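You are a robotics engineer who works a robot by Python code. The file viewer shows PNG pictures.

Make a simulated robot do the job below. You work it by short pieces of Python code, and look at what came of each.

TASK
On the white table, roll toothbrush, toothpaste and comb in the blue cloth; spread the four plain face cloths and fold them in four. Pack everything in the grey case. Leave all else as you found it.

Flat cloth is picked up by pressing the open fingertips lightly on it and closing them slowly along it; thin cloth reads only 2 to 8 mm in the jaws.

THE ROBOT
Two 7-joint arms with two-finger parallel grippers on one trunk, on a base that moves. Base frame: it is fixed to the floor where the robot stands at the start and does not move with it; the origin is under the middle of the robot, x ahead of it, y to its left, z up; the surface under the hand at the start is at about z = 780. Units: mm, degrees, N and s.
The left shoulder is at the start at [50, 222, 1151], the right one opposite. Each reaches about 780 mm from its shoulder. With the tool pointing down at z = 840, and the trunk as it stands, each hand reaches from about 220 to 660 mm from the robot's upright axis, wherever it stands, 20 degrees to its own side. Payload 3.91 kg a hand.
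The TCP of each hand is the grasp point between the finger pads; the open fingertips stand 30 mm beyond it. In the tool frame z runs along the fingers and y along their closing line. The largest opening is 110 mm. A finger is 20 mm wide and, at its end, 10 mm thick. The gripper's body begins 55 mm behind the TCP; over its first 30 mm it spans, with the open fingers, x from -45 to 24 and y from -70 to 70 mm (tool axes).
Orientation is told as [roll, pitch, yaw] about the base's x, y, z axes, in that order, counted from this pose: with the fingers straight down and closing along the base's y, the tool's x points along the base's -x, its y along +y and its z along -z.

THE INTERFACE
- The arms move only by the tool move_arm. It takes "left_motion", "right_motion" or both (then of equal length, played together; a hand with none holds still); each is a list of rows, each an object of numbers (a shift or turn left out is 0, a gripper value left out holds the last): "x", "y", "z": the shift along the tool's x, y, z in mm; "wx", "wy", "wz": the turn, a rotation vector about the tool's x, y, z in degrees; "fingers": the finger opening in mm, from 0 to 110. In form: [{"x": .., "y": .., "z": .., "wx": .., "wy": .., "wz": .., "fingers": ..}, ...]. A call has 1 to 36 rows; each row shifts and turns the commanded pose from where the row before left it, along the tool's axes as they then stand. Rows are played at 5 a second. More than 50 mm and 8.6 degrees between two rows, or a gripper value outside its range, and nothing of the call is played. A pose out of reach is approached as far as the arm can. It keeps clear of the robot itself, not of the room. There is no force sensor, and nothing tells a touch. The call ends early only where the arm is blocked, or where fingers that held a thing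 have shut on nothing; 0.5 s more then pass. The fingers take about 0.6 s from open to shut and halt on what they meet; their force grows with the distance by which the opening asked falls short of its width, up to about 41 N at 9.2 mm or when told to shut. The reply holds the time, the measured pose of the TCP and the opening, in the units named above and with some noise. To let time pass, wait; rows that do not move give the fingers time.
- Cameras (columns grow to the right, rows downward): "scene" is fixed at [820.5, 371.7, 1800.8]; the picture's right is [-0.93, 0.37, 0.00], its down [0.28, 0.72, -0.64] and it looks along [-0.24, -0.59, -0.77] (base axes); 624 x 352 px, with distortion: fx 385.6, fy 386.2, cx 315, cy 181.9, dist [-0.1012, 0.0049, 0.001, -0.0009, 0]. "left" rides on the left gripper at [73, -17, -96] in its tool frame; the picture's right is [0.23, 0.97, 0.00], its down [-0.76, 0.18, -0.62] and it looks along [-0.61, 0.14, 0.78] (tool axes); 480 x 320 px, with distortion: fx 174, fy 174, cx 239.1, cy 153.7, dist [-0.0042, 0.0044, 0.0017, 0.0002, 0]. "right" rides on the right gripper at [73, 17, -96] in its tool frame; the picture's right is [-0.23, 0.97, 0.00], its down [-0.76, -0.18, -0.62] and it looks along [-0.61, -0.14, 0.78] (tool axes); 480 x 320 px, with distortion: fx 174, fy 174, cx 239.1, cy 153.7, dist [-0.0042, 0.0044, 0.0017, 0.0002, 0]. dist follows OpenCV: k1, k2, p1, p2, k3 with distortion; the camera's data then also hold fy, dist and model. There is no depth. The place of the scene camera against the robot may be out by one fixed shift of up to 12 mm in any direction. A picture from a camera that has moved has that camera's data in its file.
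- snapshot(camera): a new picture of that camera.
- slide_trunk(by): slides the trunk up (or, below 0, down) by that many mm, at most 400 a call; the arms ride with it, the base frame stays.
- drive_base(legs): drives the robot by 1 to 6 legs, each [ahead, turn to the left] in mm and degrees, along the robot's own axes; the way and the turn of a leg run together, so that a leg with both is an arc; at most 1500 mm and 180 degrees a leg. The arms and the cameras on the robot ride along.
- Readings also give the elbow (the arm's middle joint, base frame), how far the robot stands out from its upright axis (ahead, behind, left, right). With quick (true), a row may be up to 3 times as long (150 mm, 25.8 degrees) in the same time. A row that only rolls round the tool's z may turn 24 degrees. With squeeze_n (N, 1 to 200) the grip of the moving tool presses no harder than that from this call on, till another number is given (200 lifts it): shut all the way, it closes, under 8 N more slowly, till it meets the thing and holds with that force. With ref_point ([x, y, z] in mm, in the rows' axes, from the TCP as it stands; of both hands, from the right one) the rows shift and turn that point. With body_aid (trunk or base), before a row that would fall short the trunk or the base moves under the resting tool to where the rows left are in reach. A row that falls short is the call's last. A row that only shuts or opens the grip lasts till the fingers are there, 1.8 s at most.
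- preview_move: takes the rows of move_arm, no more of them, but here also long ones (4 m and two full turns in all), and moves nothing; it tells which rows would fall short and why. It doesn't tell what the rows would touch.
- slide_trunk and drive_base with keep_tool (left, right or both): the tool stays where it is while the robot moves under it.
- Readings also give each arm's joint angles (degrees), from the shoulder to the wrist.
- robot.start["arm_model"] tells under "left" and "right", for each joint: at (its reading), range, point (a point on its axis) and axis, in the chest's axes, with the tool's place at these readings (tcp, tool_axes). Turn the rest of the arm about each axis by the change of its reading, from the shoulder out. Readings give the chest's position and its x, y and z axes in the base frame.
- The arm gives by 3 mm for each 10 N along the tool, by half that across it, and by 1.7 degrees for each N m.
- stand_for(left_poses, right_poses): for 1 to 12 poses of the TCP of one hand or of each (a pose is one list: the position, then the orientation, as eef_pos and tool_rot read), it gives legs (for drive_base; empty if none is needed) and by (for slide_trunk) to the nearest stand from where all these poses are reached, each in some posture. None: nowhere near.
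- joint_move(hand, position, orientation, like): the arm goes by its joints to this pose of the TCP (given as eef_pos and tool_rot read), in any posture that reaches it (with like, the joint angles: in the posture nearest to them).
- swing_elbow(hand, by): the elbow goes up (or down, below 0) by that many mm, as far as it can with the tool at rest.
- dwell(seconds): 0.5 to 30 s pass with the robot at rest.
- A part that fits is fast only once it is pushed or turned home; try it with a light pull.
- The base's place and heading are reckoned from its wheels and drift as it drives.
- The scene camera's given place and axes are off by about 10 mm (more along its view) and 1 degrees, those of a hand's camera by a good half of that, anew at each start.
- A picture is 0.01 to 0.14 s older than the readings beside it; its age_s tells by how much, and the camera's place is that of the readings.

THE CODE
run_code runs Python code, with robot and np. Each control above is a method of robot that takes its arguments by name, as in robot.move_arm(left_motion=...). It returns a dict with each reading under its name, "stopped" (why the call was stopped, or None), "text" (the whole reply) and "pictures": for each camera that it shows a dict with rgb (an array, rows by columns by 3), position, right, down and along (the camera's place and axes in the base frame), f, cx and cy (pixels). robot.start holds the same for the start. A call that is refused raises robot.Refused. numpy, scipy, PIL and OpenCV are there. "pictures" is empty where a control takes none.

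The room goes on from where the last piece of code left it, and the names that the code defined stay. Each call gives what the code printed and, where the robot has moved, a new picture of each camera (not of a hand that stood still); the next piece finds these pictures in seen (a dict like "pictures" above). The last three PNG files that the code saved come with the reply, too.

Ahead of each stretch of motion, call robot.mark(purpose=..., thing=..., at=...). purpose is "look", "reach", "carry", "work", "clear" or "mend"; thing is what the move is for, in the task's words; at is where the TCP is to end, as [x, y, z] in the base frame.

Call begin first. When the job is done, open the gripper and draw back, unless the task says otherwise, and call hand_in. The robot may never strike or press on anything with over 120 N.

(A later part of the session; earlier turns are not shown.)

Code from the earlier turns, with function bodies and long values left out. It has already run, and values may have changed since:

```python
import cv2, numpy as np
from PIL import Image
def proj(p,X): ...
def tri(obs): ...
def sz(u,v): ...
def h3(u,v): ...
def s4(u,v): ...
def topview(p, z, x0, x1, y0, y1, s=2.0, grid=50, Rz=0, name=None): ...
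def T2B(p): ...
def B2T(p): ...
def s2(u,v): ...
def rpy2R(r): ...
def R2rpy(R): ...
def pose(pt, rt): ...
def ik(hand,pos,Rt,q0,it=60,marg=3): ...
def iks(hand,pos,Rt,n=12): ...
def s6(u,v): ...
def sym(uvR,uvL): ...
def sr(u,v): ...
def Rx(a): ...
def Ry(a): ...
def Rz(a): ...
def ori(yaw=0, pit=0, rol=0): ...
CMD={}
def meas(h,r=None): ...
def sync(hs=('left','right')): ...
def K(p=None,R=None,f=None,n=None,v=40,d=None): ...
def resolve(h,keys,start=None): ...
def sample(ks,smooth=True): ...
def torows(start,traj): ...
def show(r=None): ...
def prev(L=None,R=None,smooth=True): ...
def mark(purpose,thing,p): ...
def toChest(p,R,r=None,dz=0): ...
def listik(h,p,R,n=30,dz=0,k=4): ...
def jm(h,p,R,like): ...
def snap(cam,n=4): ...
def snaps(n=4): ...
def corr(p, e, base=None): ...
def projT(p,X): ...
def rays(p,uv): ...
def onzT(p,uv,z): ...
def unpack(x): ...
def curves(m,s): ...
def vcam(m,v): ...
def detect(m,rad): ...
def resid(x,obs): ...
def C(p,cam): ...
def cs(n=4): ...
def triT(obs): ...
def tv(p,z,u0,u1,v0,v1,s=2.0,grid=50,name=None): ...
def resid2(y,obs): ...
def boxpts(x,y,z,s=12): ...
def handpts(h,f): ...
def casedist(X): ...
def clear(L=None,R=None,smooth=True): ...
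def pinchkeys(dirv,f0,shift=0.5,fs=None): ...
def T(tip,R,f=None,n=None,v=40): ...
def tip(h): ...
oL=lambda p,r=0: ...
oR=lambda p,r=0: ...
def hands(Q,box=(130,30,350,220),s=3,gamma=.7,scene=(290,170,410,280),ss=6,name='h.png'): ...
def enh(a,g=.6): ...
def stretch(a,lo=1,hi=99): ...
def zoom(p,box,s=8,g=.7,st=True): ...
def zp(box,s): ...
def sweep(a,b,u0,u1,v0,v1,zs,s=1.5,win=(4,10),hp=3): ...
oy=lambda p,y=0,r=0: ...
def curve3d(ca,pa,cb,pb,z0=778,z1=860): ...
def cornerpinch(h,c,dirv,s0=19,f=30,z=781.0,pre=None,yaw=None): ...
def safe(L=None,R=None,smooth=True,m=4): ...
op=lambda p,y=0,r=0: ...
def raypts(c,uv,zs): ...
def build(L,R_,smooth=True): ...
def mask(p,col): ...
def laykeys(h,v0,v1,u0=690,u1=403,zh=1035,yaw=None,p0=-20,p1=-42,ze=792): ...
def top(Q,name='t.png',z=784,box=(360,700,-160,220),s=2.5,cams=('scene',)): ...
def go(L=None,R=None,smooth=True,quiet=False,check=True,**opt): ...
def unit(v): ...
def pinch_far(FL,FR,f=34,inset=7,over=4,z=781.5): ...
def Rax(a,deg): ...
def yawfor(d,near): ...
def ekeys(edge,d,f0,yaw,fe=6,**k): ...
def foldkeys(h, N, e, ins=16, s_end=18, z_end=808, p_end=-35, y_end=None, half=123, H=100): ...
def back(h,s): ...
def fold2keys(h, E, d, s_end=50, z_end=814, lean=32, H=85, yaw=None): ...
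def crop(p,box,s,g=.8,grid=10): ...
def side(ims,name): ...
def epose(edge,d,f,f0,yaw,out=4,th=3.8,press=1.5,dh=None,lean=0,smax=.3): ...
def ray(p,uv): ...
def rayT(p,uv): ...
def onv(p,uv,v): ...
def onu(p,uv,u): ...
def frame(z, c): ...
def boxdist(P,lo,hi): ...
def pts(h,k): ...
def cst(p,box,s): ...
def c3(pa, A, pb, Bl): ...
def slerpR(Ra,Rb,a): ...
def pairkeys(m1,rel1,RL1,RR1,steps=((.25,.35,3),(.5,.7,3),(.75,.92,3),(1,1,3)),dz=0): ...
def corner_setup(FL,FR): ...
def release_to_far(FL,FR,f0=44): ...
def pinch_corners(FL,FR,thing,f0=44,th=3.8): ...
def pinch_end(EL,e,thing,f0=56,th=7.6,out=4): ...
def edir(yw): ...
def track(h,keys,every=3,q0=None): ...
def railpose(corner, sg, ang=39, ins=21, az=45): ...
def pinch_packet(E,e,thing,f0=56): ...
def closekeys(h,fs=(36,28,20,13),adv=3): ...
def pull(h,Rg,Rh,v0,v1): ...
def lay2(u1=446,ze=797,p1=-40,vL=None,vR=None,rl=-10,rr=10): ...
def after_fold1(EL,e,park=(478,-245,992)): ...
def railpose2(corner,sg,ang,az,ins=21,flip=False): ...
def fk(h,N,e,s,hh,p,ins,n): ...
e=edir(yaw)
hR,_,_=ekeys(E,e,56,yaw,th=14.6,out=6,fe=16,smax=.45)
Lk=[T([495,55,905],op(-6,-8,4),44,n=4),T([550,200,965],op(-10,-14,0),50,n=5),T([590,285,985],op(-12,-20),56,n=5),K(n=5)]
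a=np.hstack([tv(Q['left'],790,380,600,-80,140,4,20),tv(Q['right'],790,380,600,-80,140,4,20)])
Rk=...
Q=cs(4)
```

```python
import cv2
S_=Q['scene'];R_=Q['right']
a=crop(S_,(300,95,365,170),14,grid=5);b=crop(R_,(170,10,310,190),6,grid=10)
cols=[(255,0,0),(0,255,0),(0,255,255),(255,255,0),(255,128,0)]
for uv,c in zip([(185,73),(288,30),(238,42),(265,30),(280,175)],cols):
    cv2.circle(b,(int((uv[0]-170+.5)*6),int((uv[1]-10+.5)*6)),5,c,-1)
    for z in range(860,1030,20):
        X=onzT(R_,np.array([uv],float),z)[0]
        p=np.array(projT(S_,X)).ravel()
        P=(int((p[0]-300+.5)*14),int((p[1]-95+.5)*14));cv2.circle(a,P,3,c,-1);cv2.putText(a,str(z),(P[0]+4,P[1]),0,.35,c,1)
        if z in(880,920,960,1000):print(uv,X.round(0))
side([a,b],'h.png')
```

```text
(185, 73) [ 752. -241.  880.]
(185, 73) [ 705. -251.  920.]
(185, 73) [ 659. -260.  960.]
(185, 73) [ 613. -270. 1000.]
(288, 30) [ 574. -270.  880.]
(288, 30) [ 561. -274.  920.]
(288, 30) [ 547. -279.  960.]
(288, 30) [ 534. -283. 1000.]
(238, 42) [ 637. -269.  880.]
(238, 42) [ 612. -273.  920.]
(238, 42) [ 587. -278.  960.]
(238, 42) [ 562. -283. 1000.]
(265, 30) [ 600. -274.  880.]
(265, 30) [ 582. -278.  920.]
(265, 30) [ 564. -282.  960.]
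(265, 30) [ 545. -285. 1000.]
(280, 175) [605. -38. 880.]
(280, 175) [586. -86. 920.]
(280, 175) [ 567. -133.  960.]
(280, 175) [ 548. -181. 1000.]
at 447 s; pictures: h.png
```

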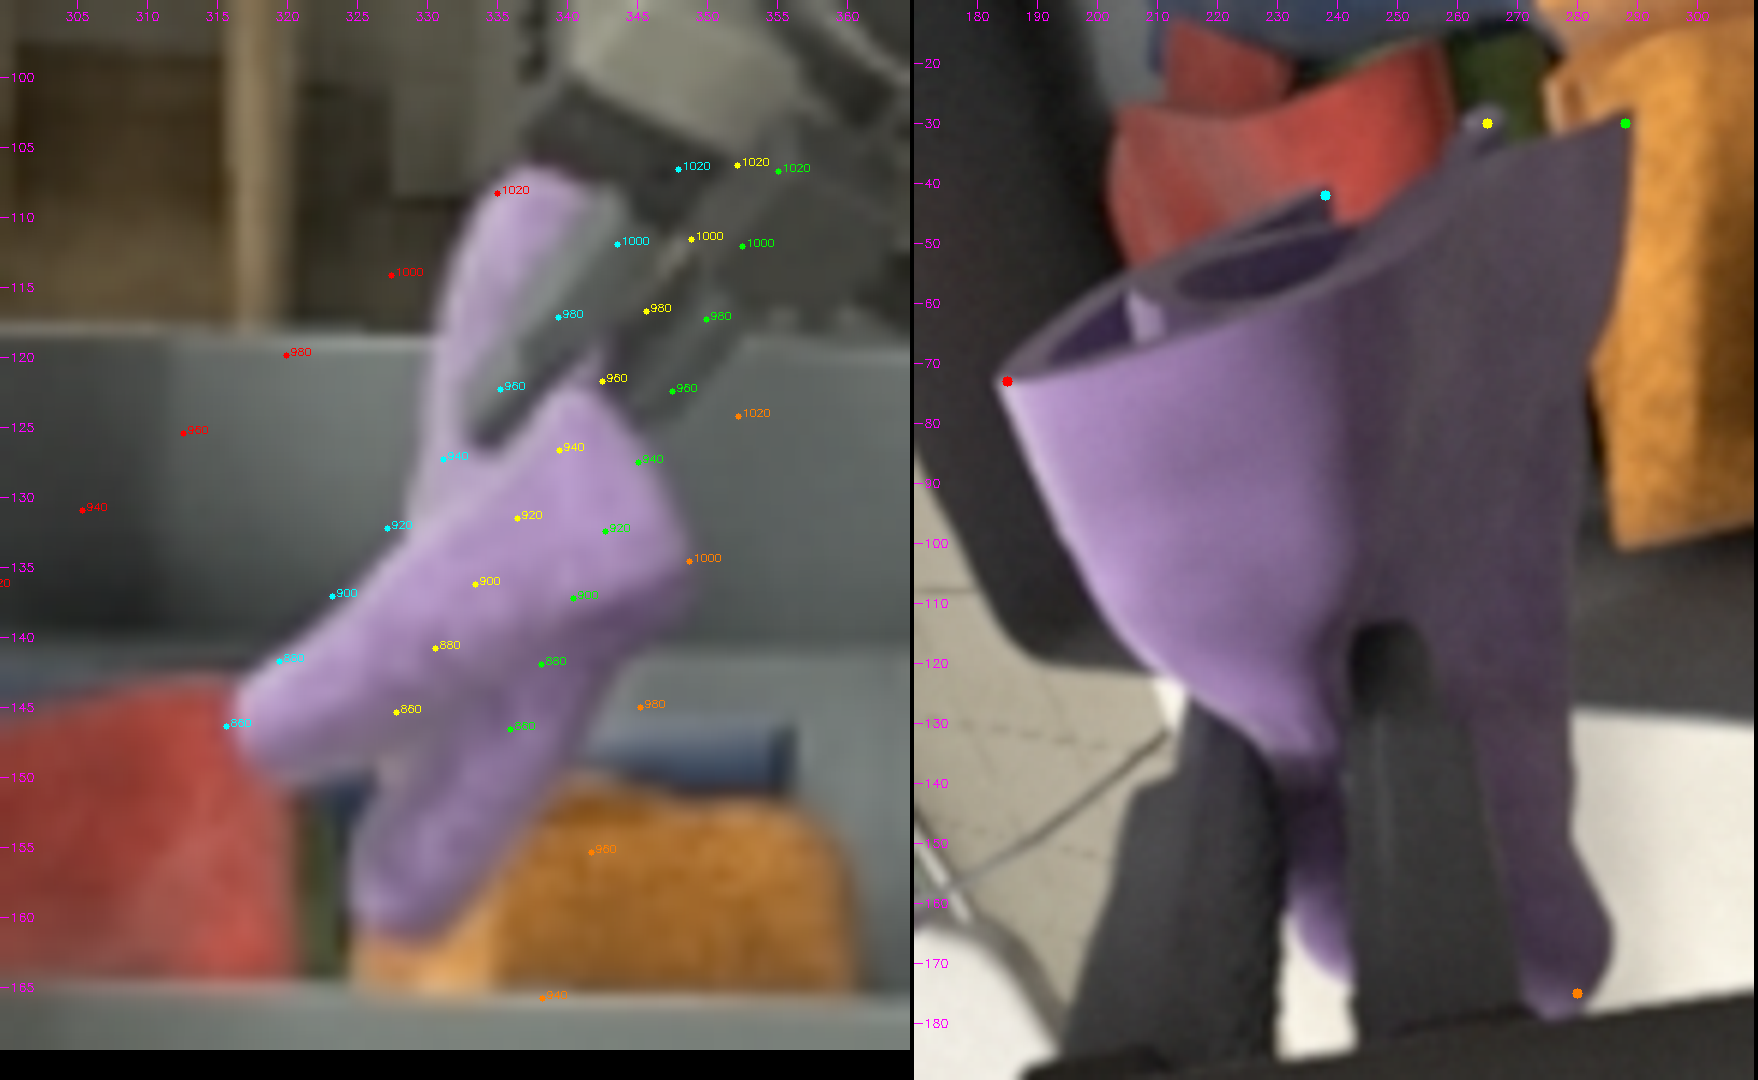

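```python
print(onv(S_,(317,147),-165),onv(S_,(329,162),-165))
sync(('right',));vc=-229
Rk=[T([604,vc+2,958],op(-32,90),n=2),T([608,vc,915],op(-34,90),n=2),T([590,vc,878],op(-32,90),n=2),T([560,vc,848],op(-22,90),n=3),T([532,vc,834],op(-8,90),n=3)]
safe(None,Rk);prev(None,Rk)
mark('carry','purple face cloth',Rk[-1]['p']);go(None,Rk)
Q=cs(4)
side([crop(Q['scene'],(260,90,400,210),6),crop(Q['right'],(80,0,400,220),3,grid=20)],'h.png')
```

```text
[ 641.3 -165.   960.1] [ 603.6 -165.   894.4]
clear {'right case': 19.9, 'right tip-table': 51.9, 'right body-table': 125.5, 'hands': 402.2}
rows 12 max step 21.9
every row is in reach
left [ 583.4  285.3 1012.6] err [-0.3  0.3 -1.7] [-0.1  0.1  0.2] gap 55.8 q [101.2, 55.5, -95.6, 102.3, 88.3, -84.1, 27.6]
right [ 528.  -229.8  864.9] err [ 0.2 -0.8  1.2] [-0.3 -0.2  0.2] gap 9.7 q [88.6, 57.5, -107.5, 109.9, 75.5, -68.2, -34.7]
t 450.3 chest [  98.4   28.3 1150.9] stopped None
at 450 s; pictures: scene, right, h.png
```

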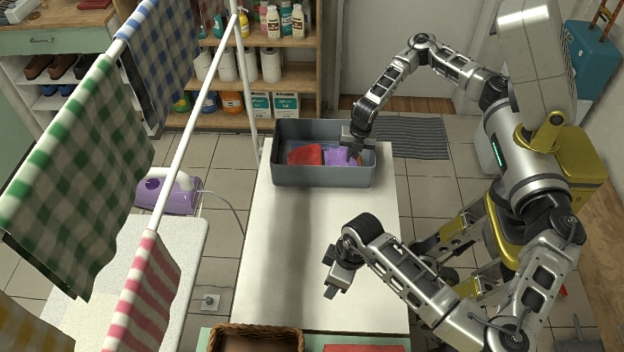

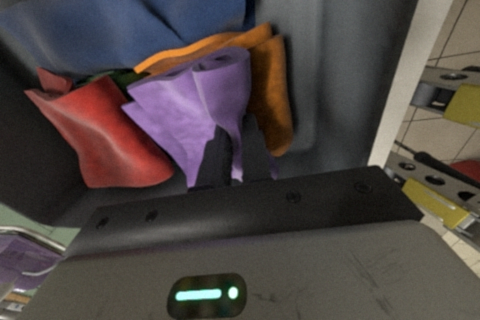

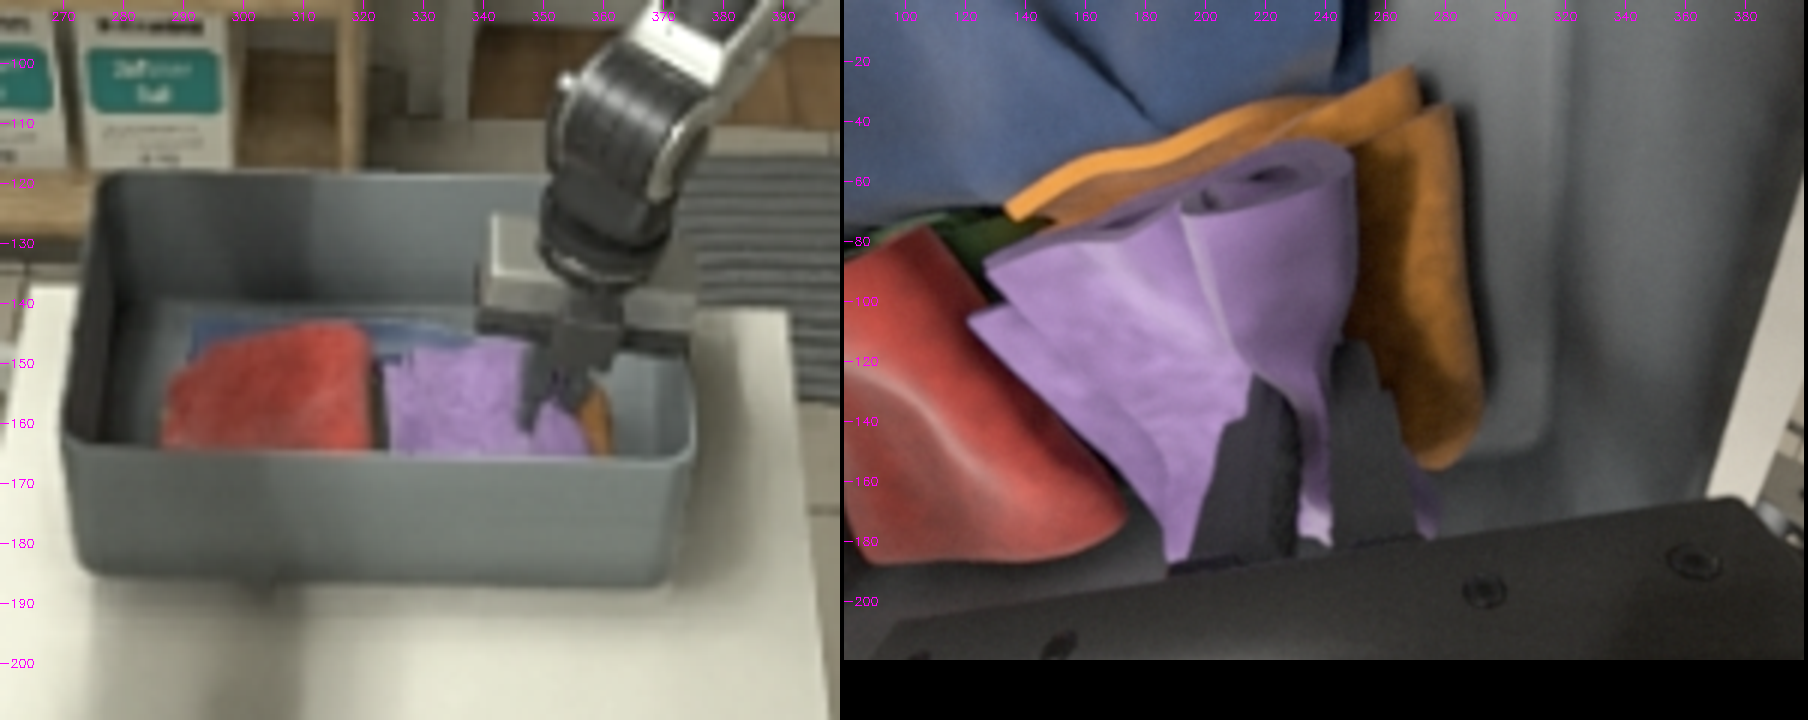

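```python
sync(('right',))
Rk=[K(d=[-3,0,1],f=28,n=3),T([504,vc,836],op(6,90),28,n=4),T([502,vc,872],op(6,90),34,n=3),T([520,-222,950],op(-6,88),46,n=4)]
safe(None,Rk);prev(None,Rk)
```

```text
clear {'right case': 15.1, 'right tip-table': 52.7, 'right body-table': 131.6, 'hands': 402.8}
rows 14 max step 23.4
every row is in reach
at 450 s; pictures: scene
```

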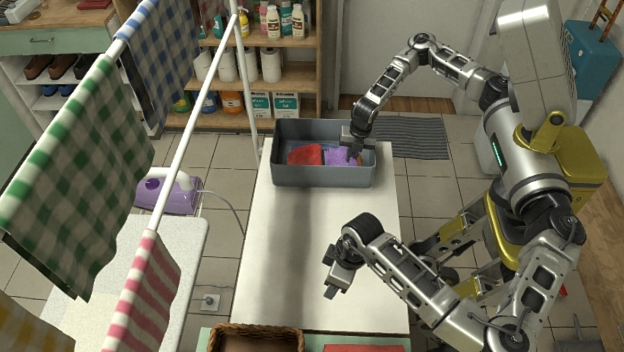

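```python
mark('clear','purple face cloth',Rk[-1]['p']);go(None,Rk)
Q=cs(4)
side([crop(Q['scene'],(260,90,400,210),6),crop(Q['right'],(60,0,380,220),3,grid=20)],'h.png')
a=tv(Q['right'],825,440,800,-380,-120,3,20);Image.fromarray(enh(a,.8)).save('t2.png')
```

```text
left [ 583.4  285.3 1012.6] err [-0.3  0.3 -1.7] [-0.1  0.1  0.2] gap 55.8 q [101.0, 55.5, -95.3, 102.3, 88.2, -84.3, 27.6]
right [ 517.5 -221.9  979.7] err [ 0.7  0.1 -0.1] [ 0.3 -0.  -0. ] gap 46.1 q [100.9, 59.5, -99.6, 114.0, 90.3, -83.8, -34.2]
t 453.6 chest [  98.5   28.3 1150.2] stopped None
at 454 s; pictures: scene, right, h.png, t2.png
```

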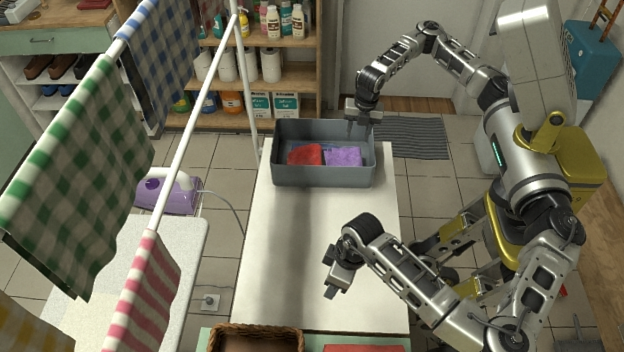

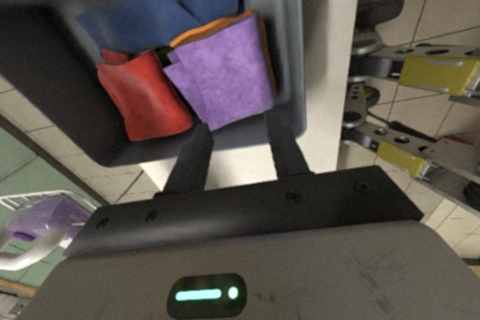

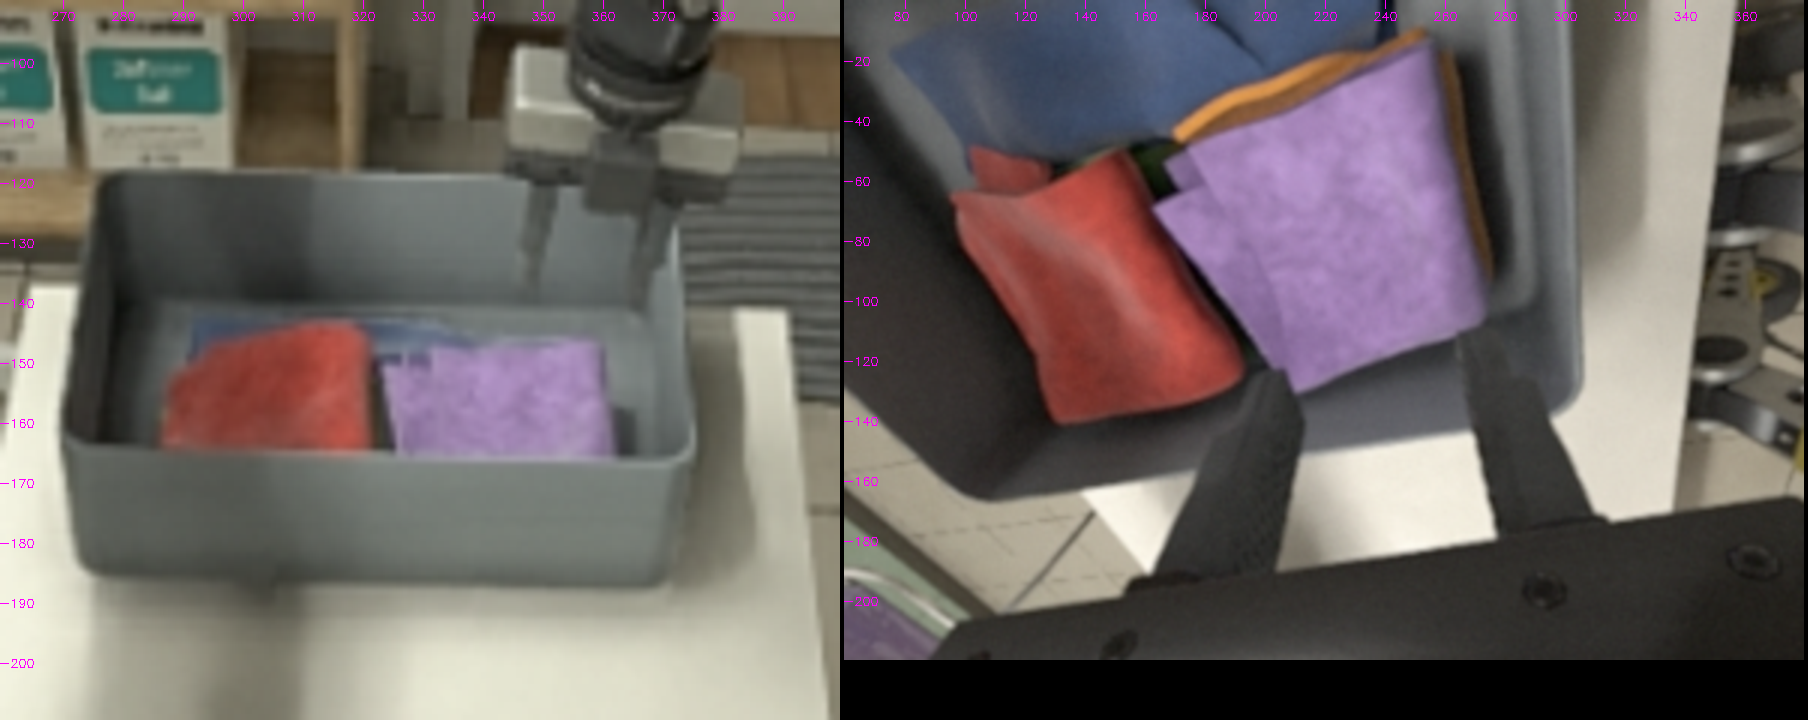

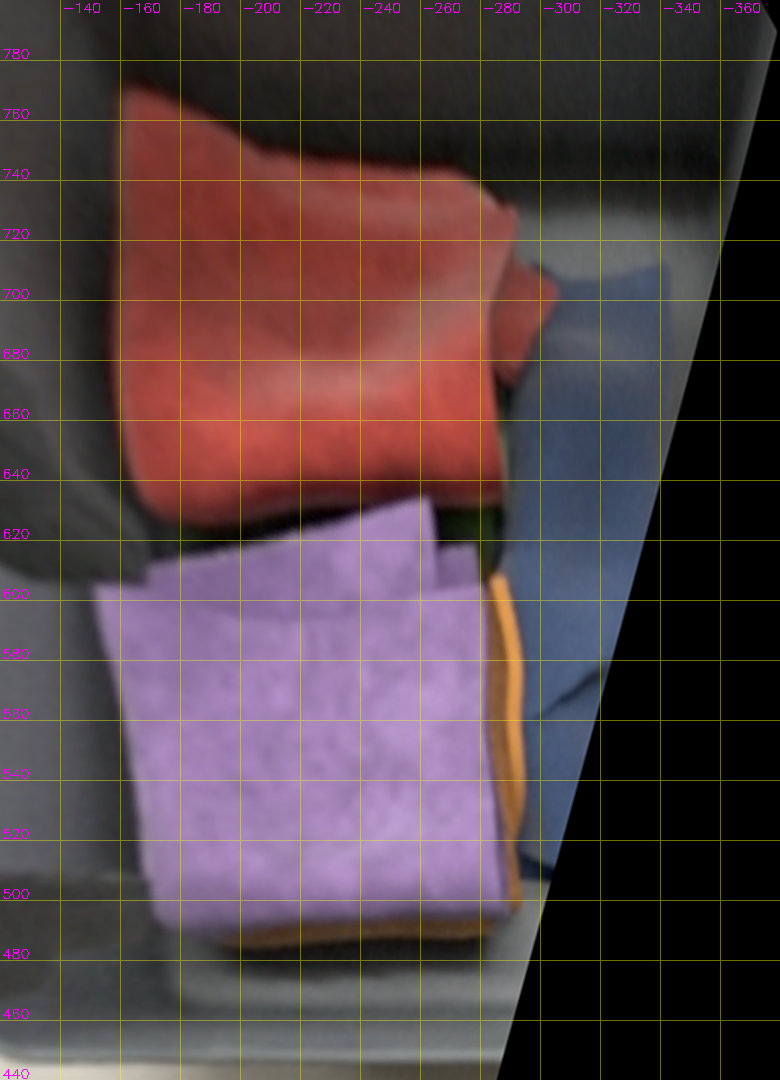

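```python
sync(('right',))
Rk=[T([485,-232,985],op(-9,55),62,n=5),T([470,-240,1005],op(-12,25),75,n=5)]
safe(None,Rk);prev(None,Rk)
mark('clear','grey case',Rk[-1]['p']);go(None,Rk)
Q=cs(6)
s0=robot.start['pictures']['scene']['rgb'];s1=Q['scene']['rgb']
im=np.vstack([s0,s1.astype('u1')]);Image.fromarray(im).resize((1248,1408),Image.BICUBIC).save('cmp.png')
side([crop(Q['right'],(110,0,340,200),6,grid=20)],'h.png')
```

```text
clear {'right case': 67.3, 'right tip-table': 174.0, 'right body-table': 255.6, 'hands': 408.0}
rows 10 max step 12.6
every row is in reach
left [ 583.4  285.3 1012.7] err [-0.3  0.3 -1.6] [-0.1  0.1  0.2] gap 55.8 q [101.0, 55.5, -95.3, 102.3, 88.2, -84.2, 27.6]
right [ 463.9 -239.6 1034.5] err [0.1 0.4 0.2] [ 0.   0.1 -0.1] gap 74.9 q [110.2, 71.0, -96.9, 128.6, 92.8, -89.0, 32.0]
t 456.1 chest [  98.4   28.4 1150.7] stopped None
at 456 s; pictures: scene, right, cmp.png, h.png
```

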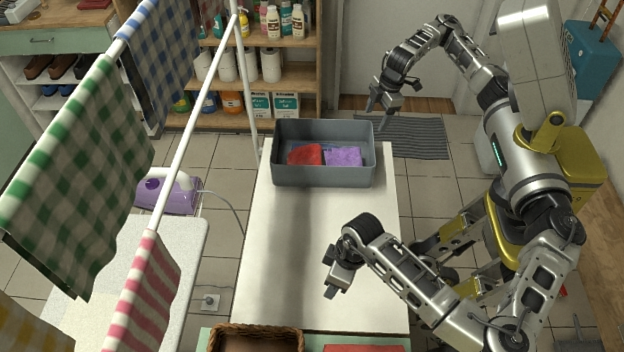

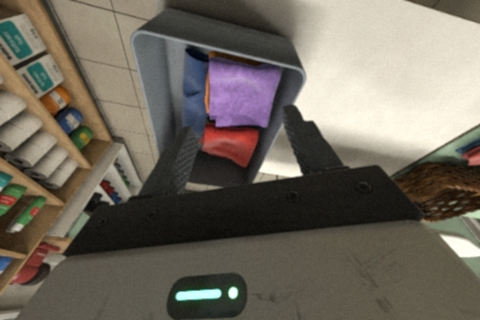

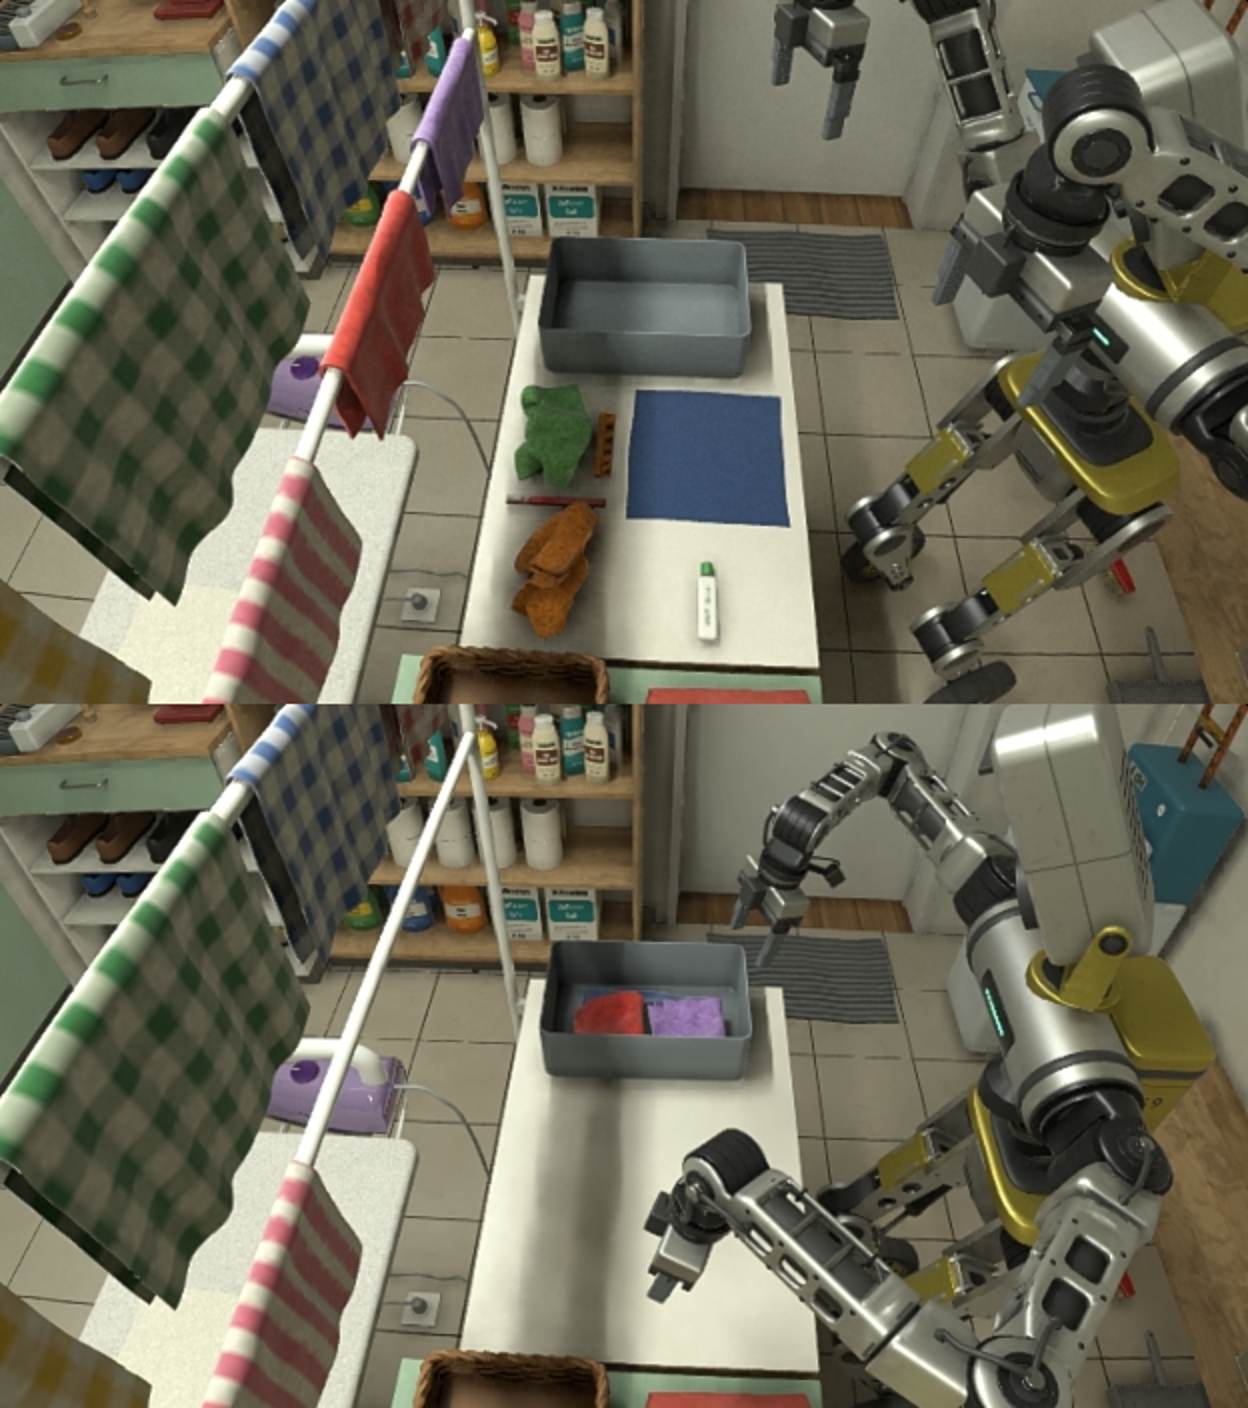

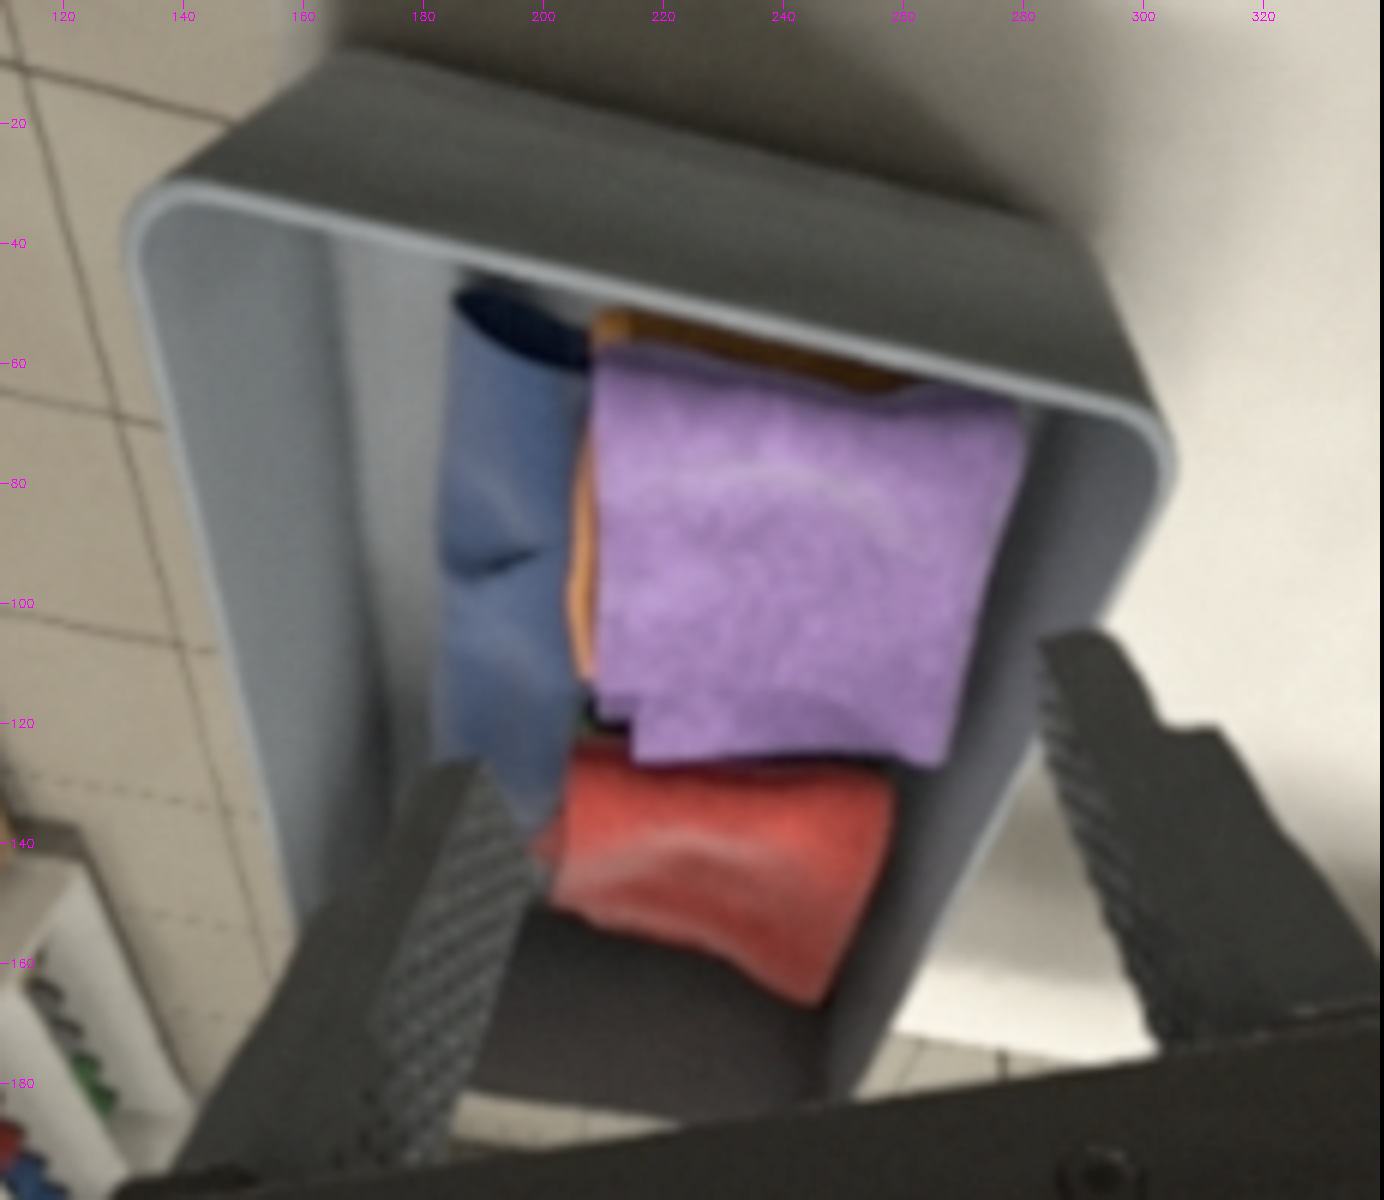

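Request:
hand_in()

```text
Handed in.
```

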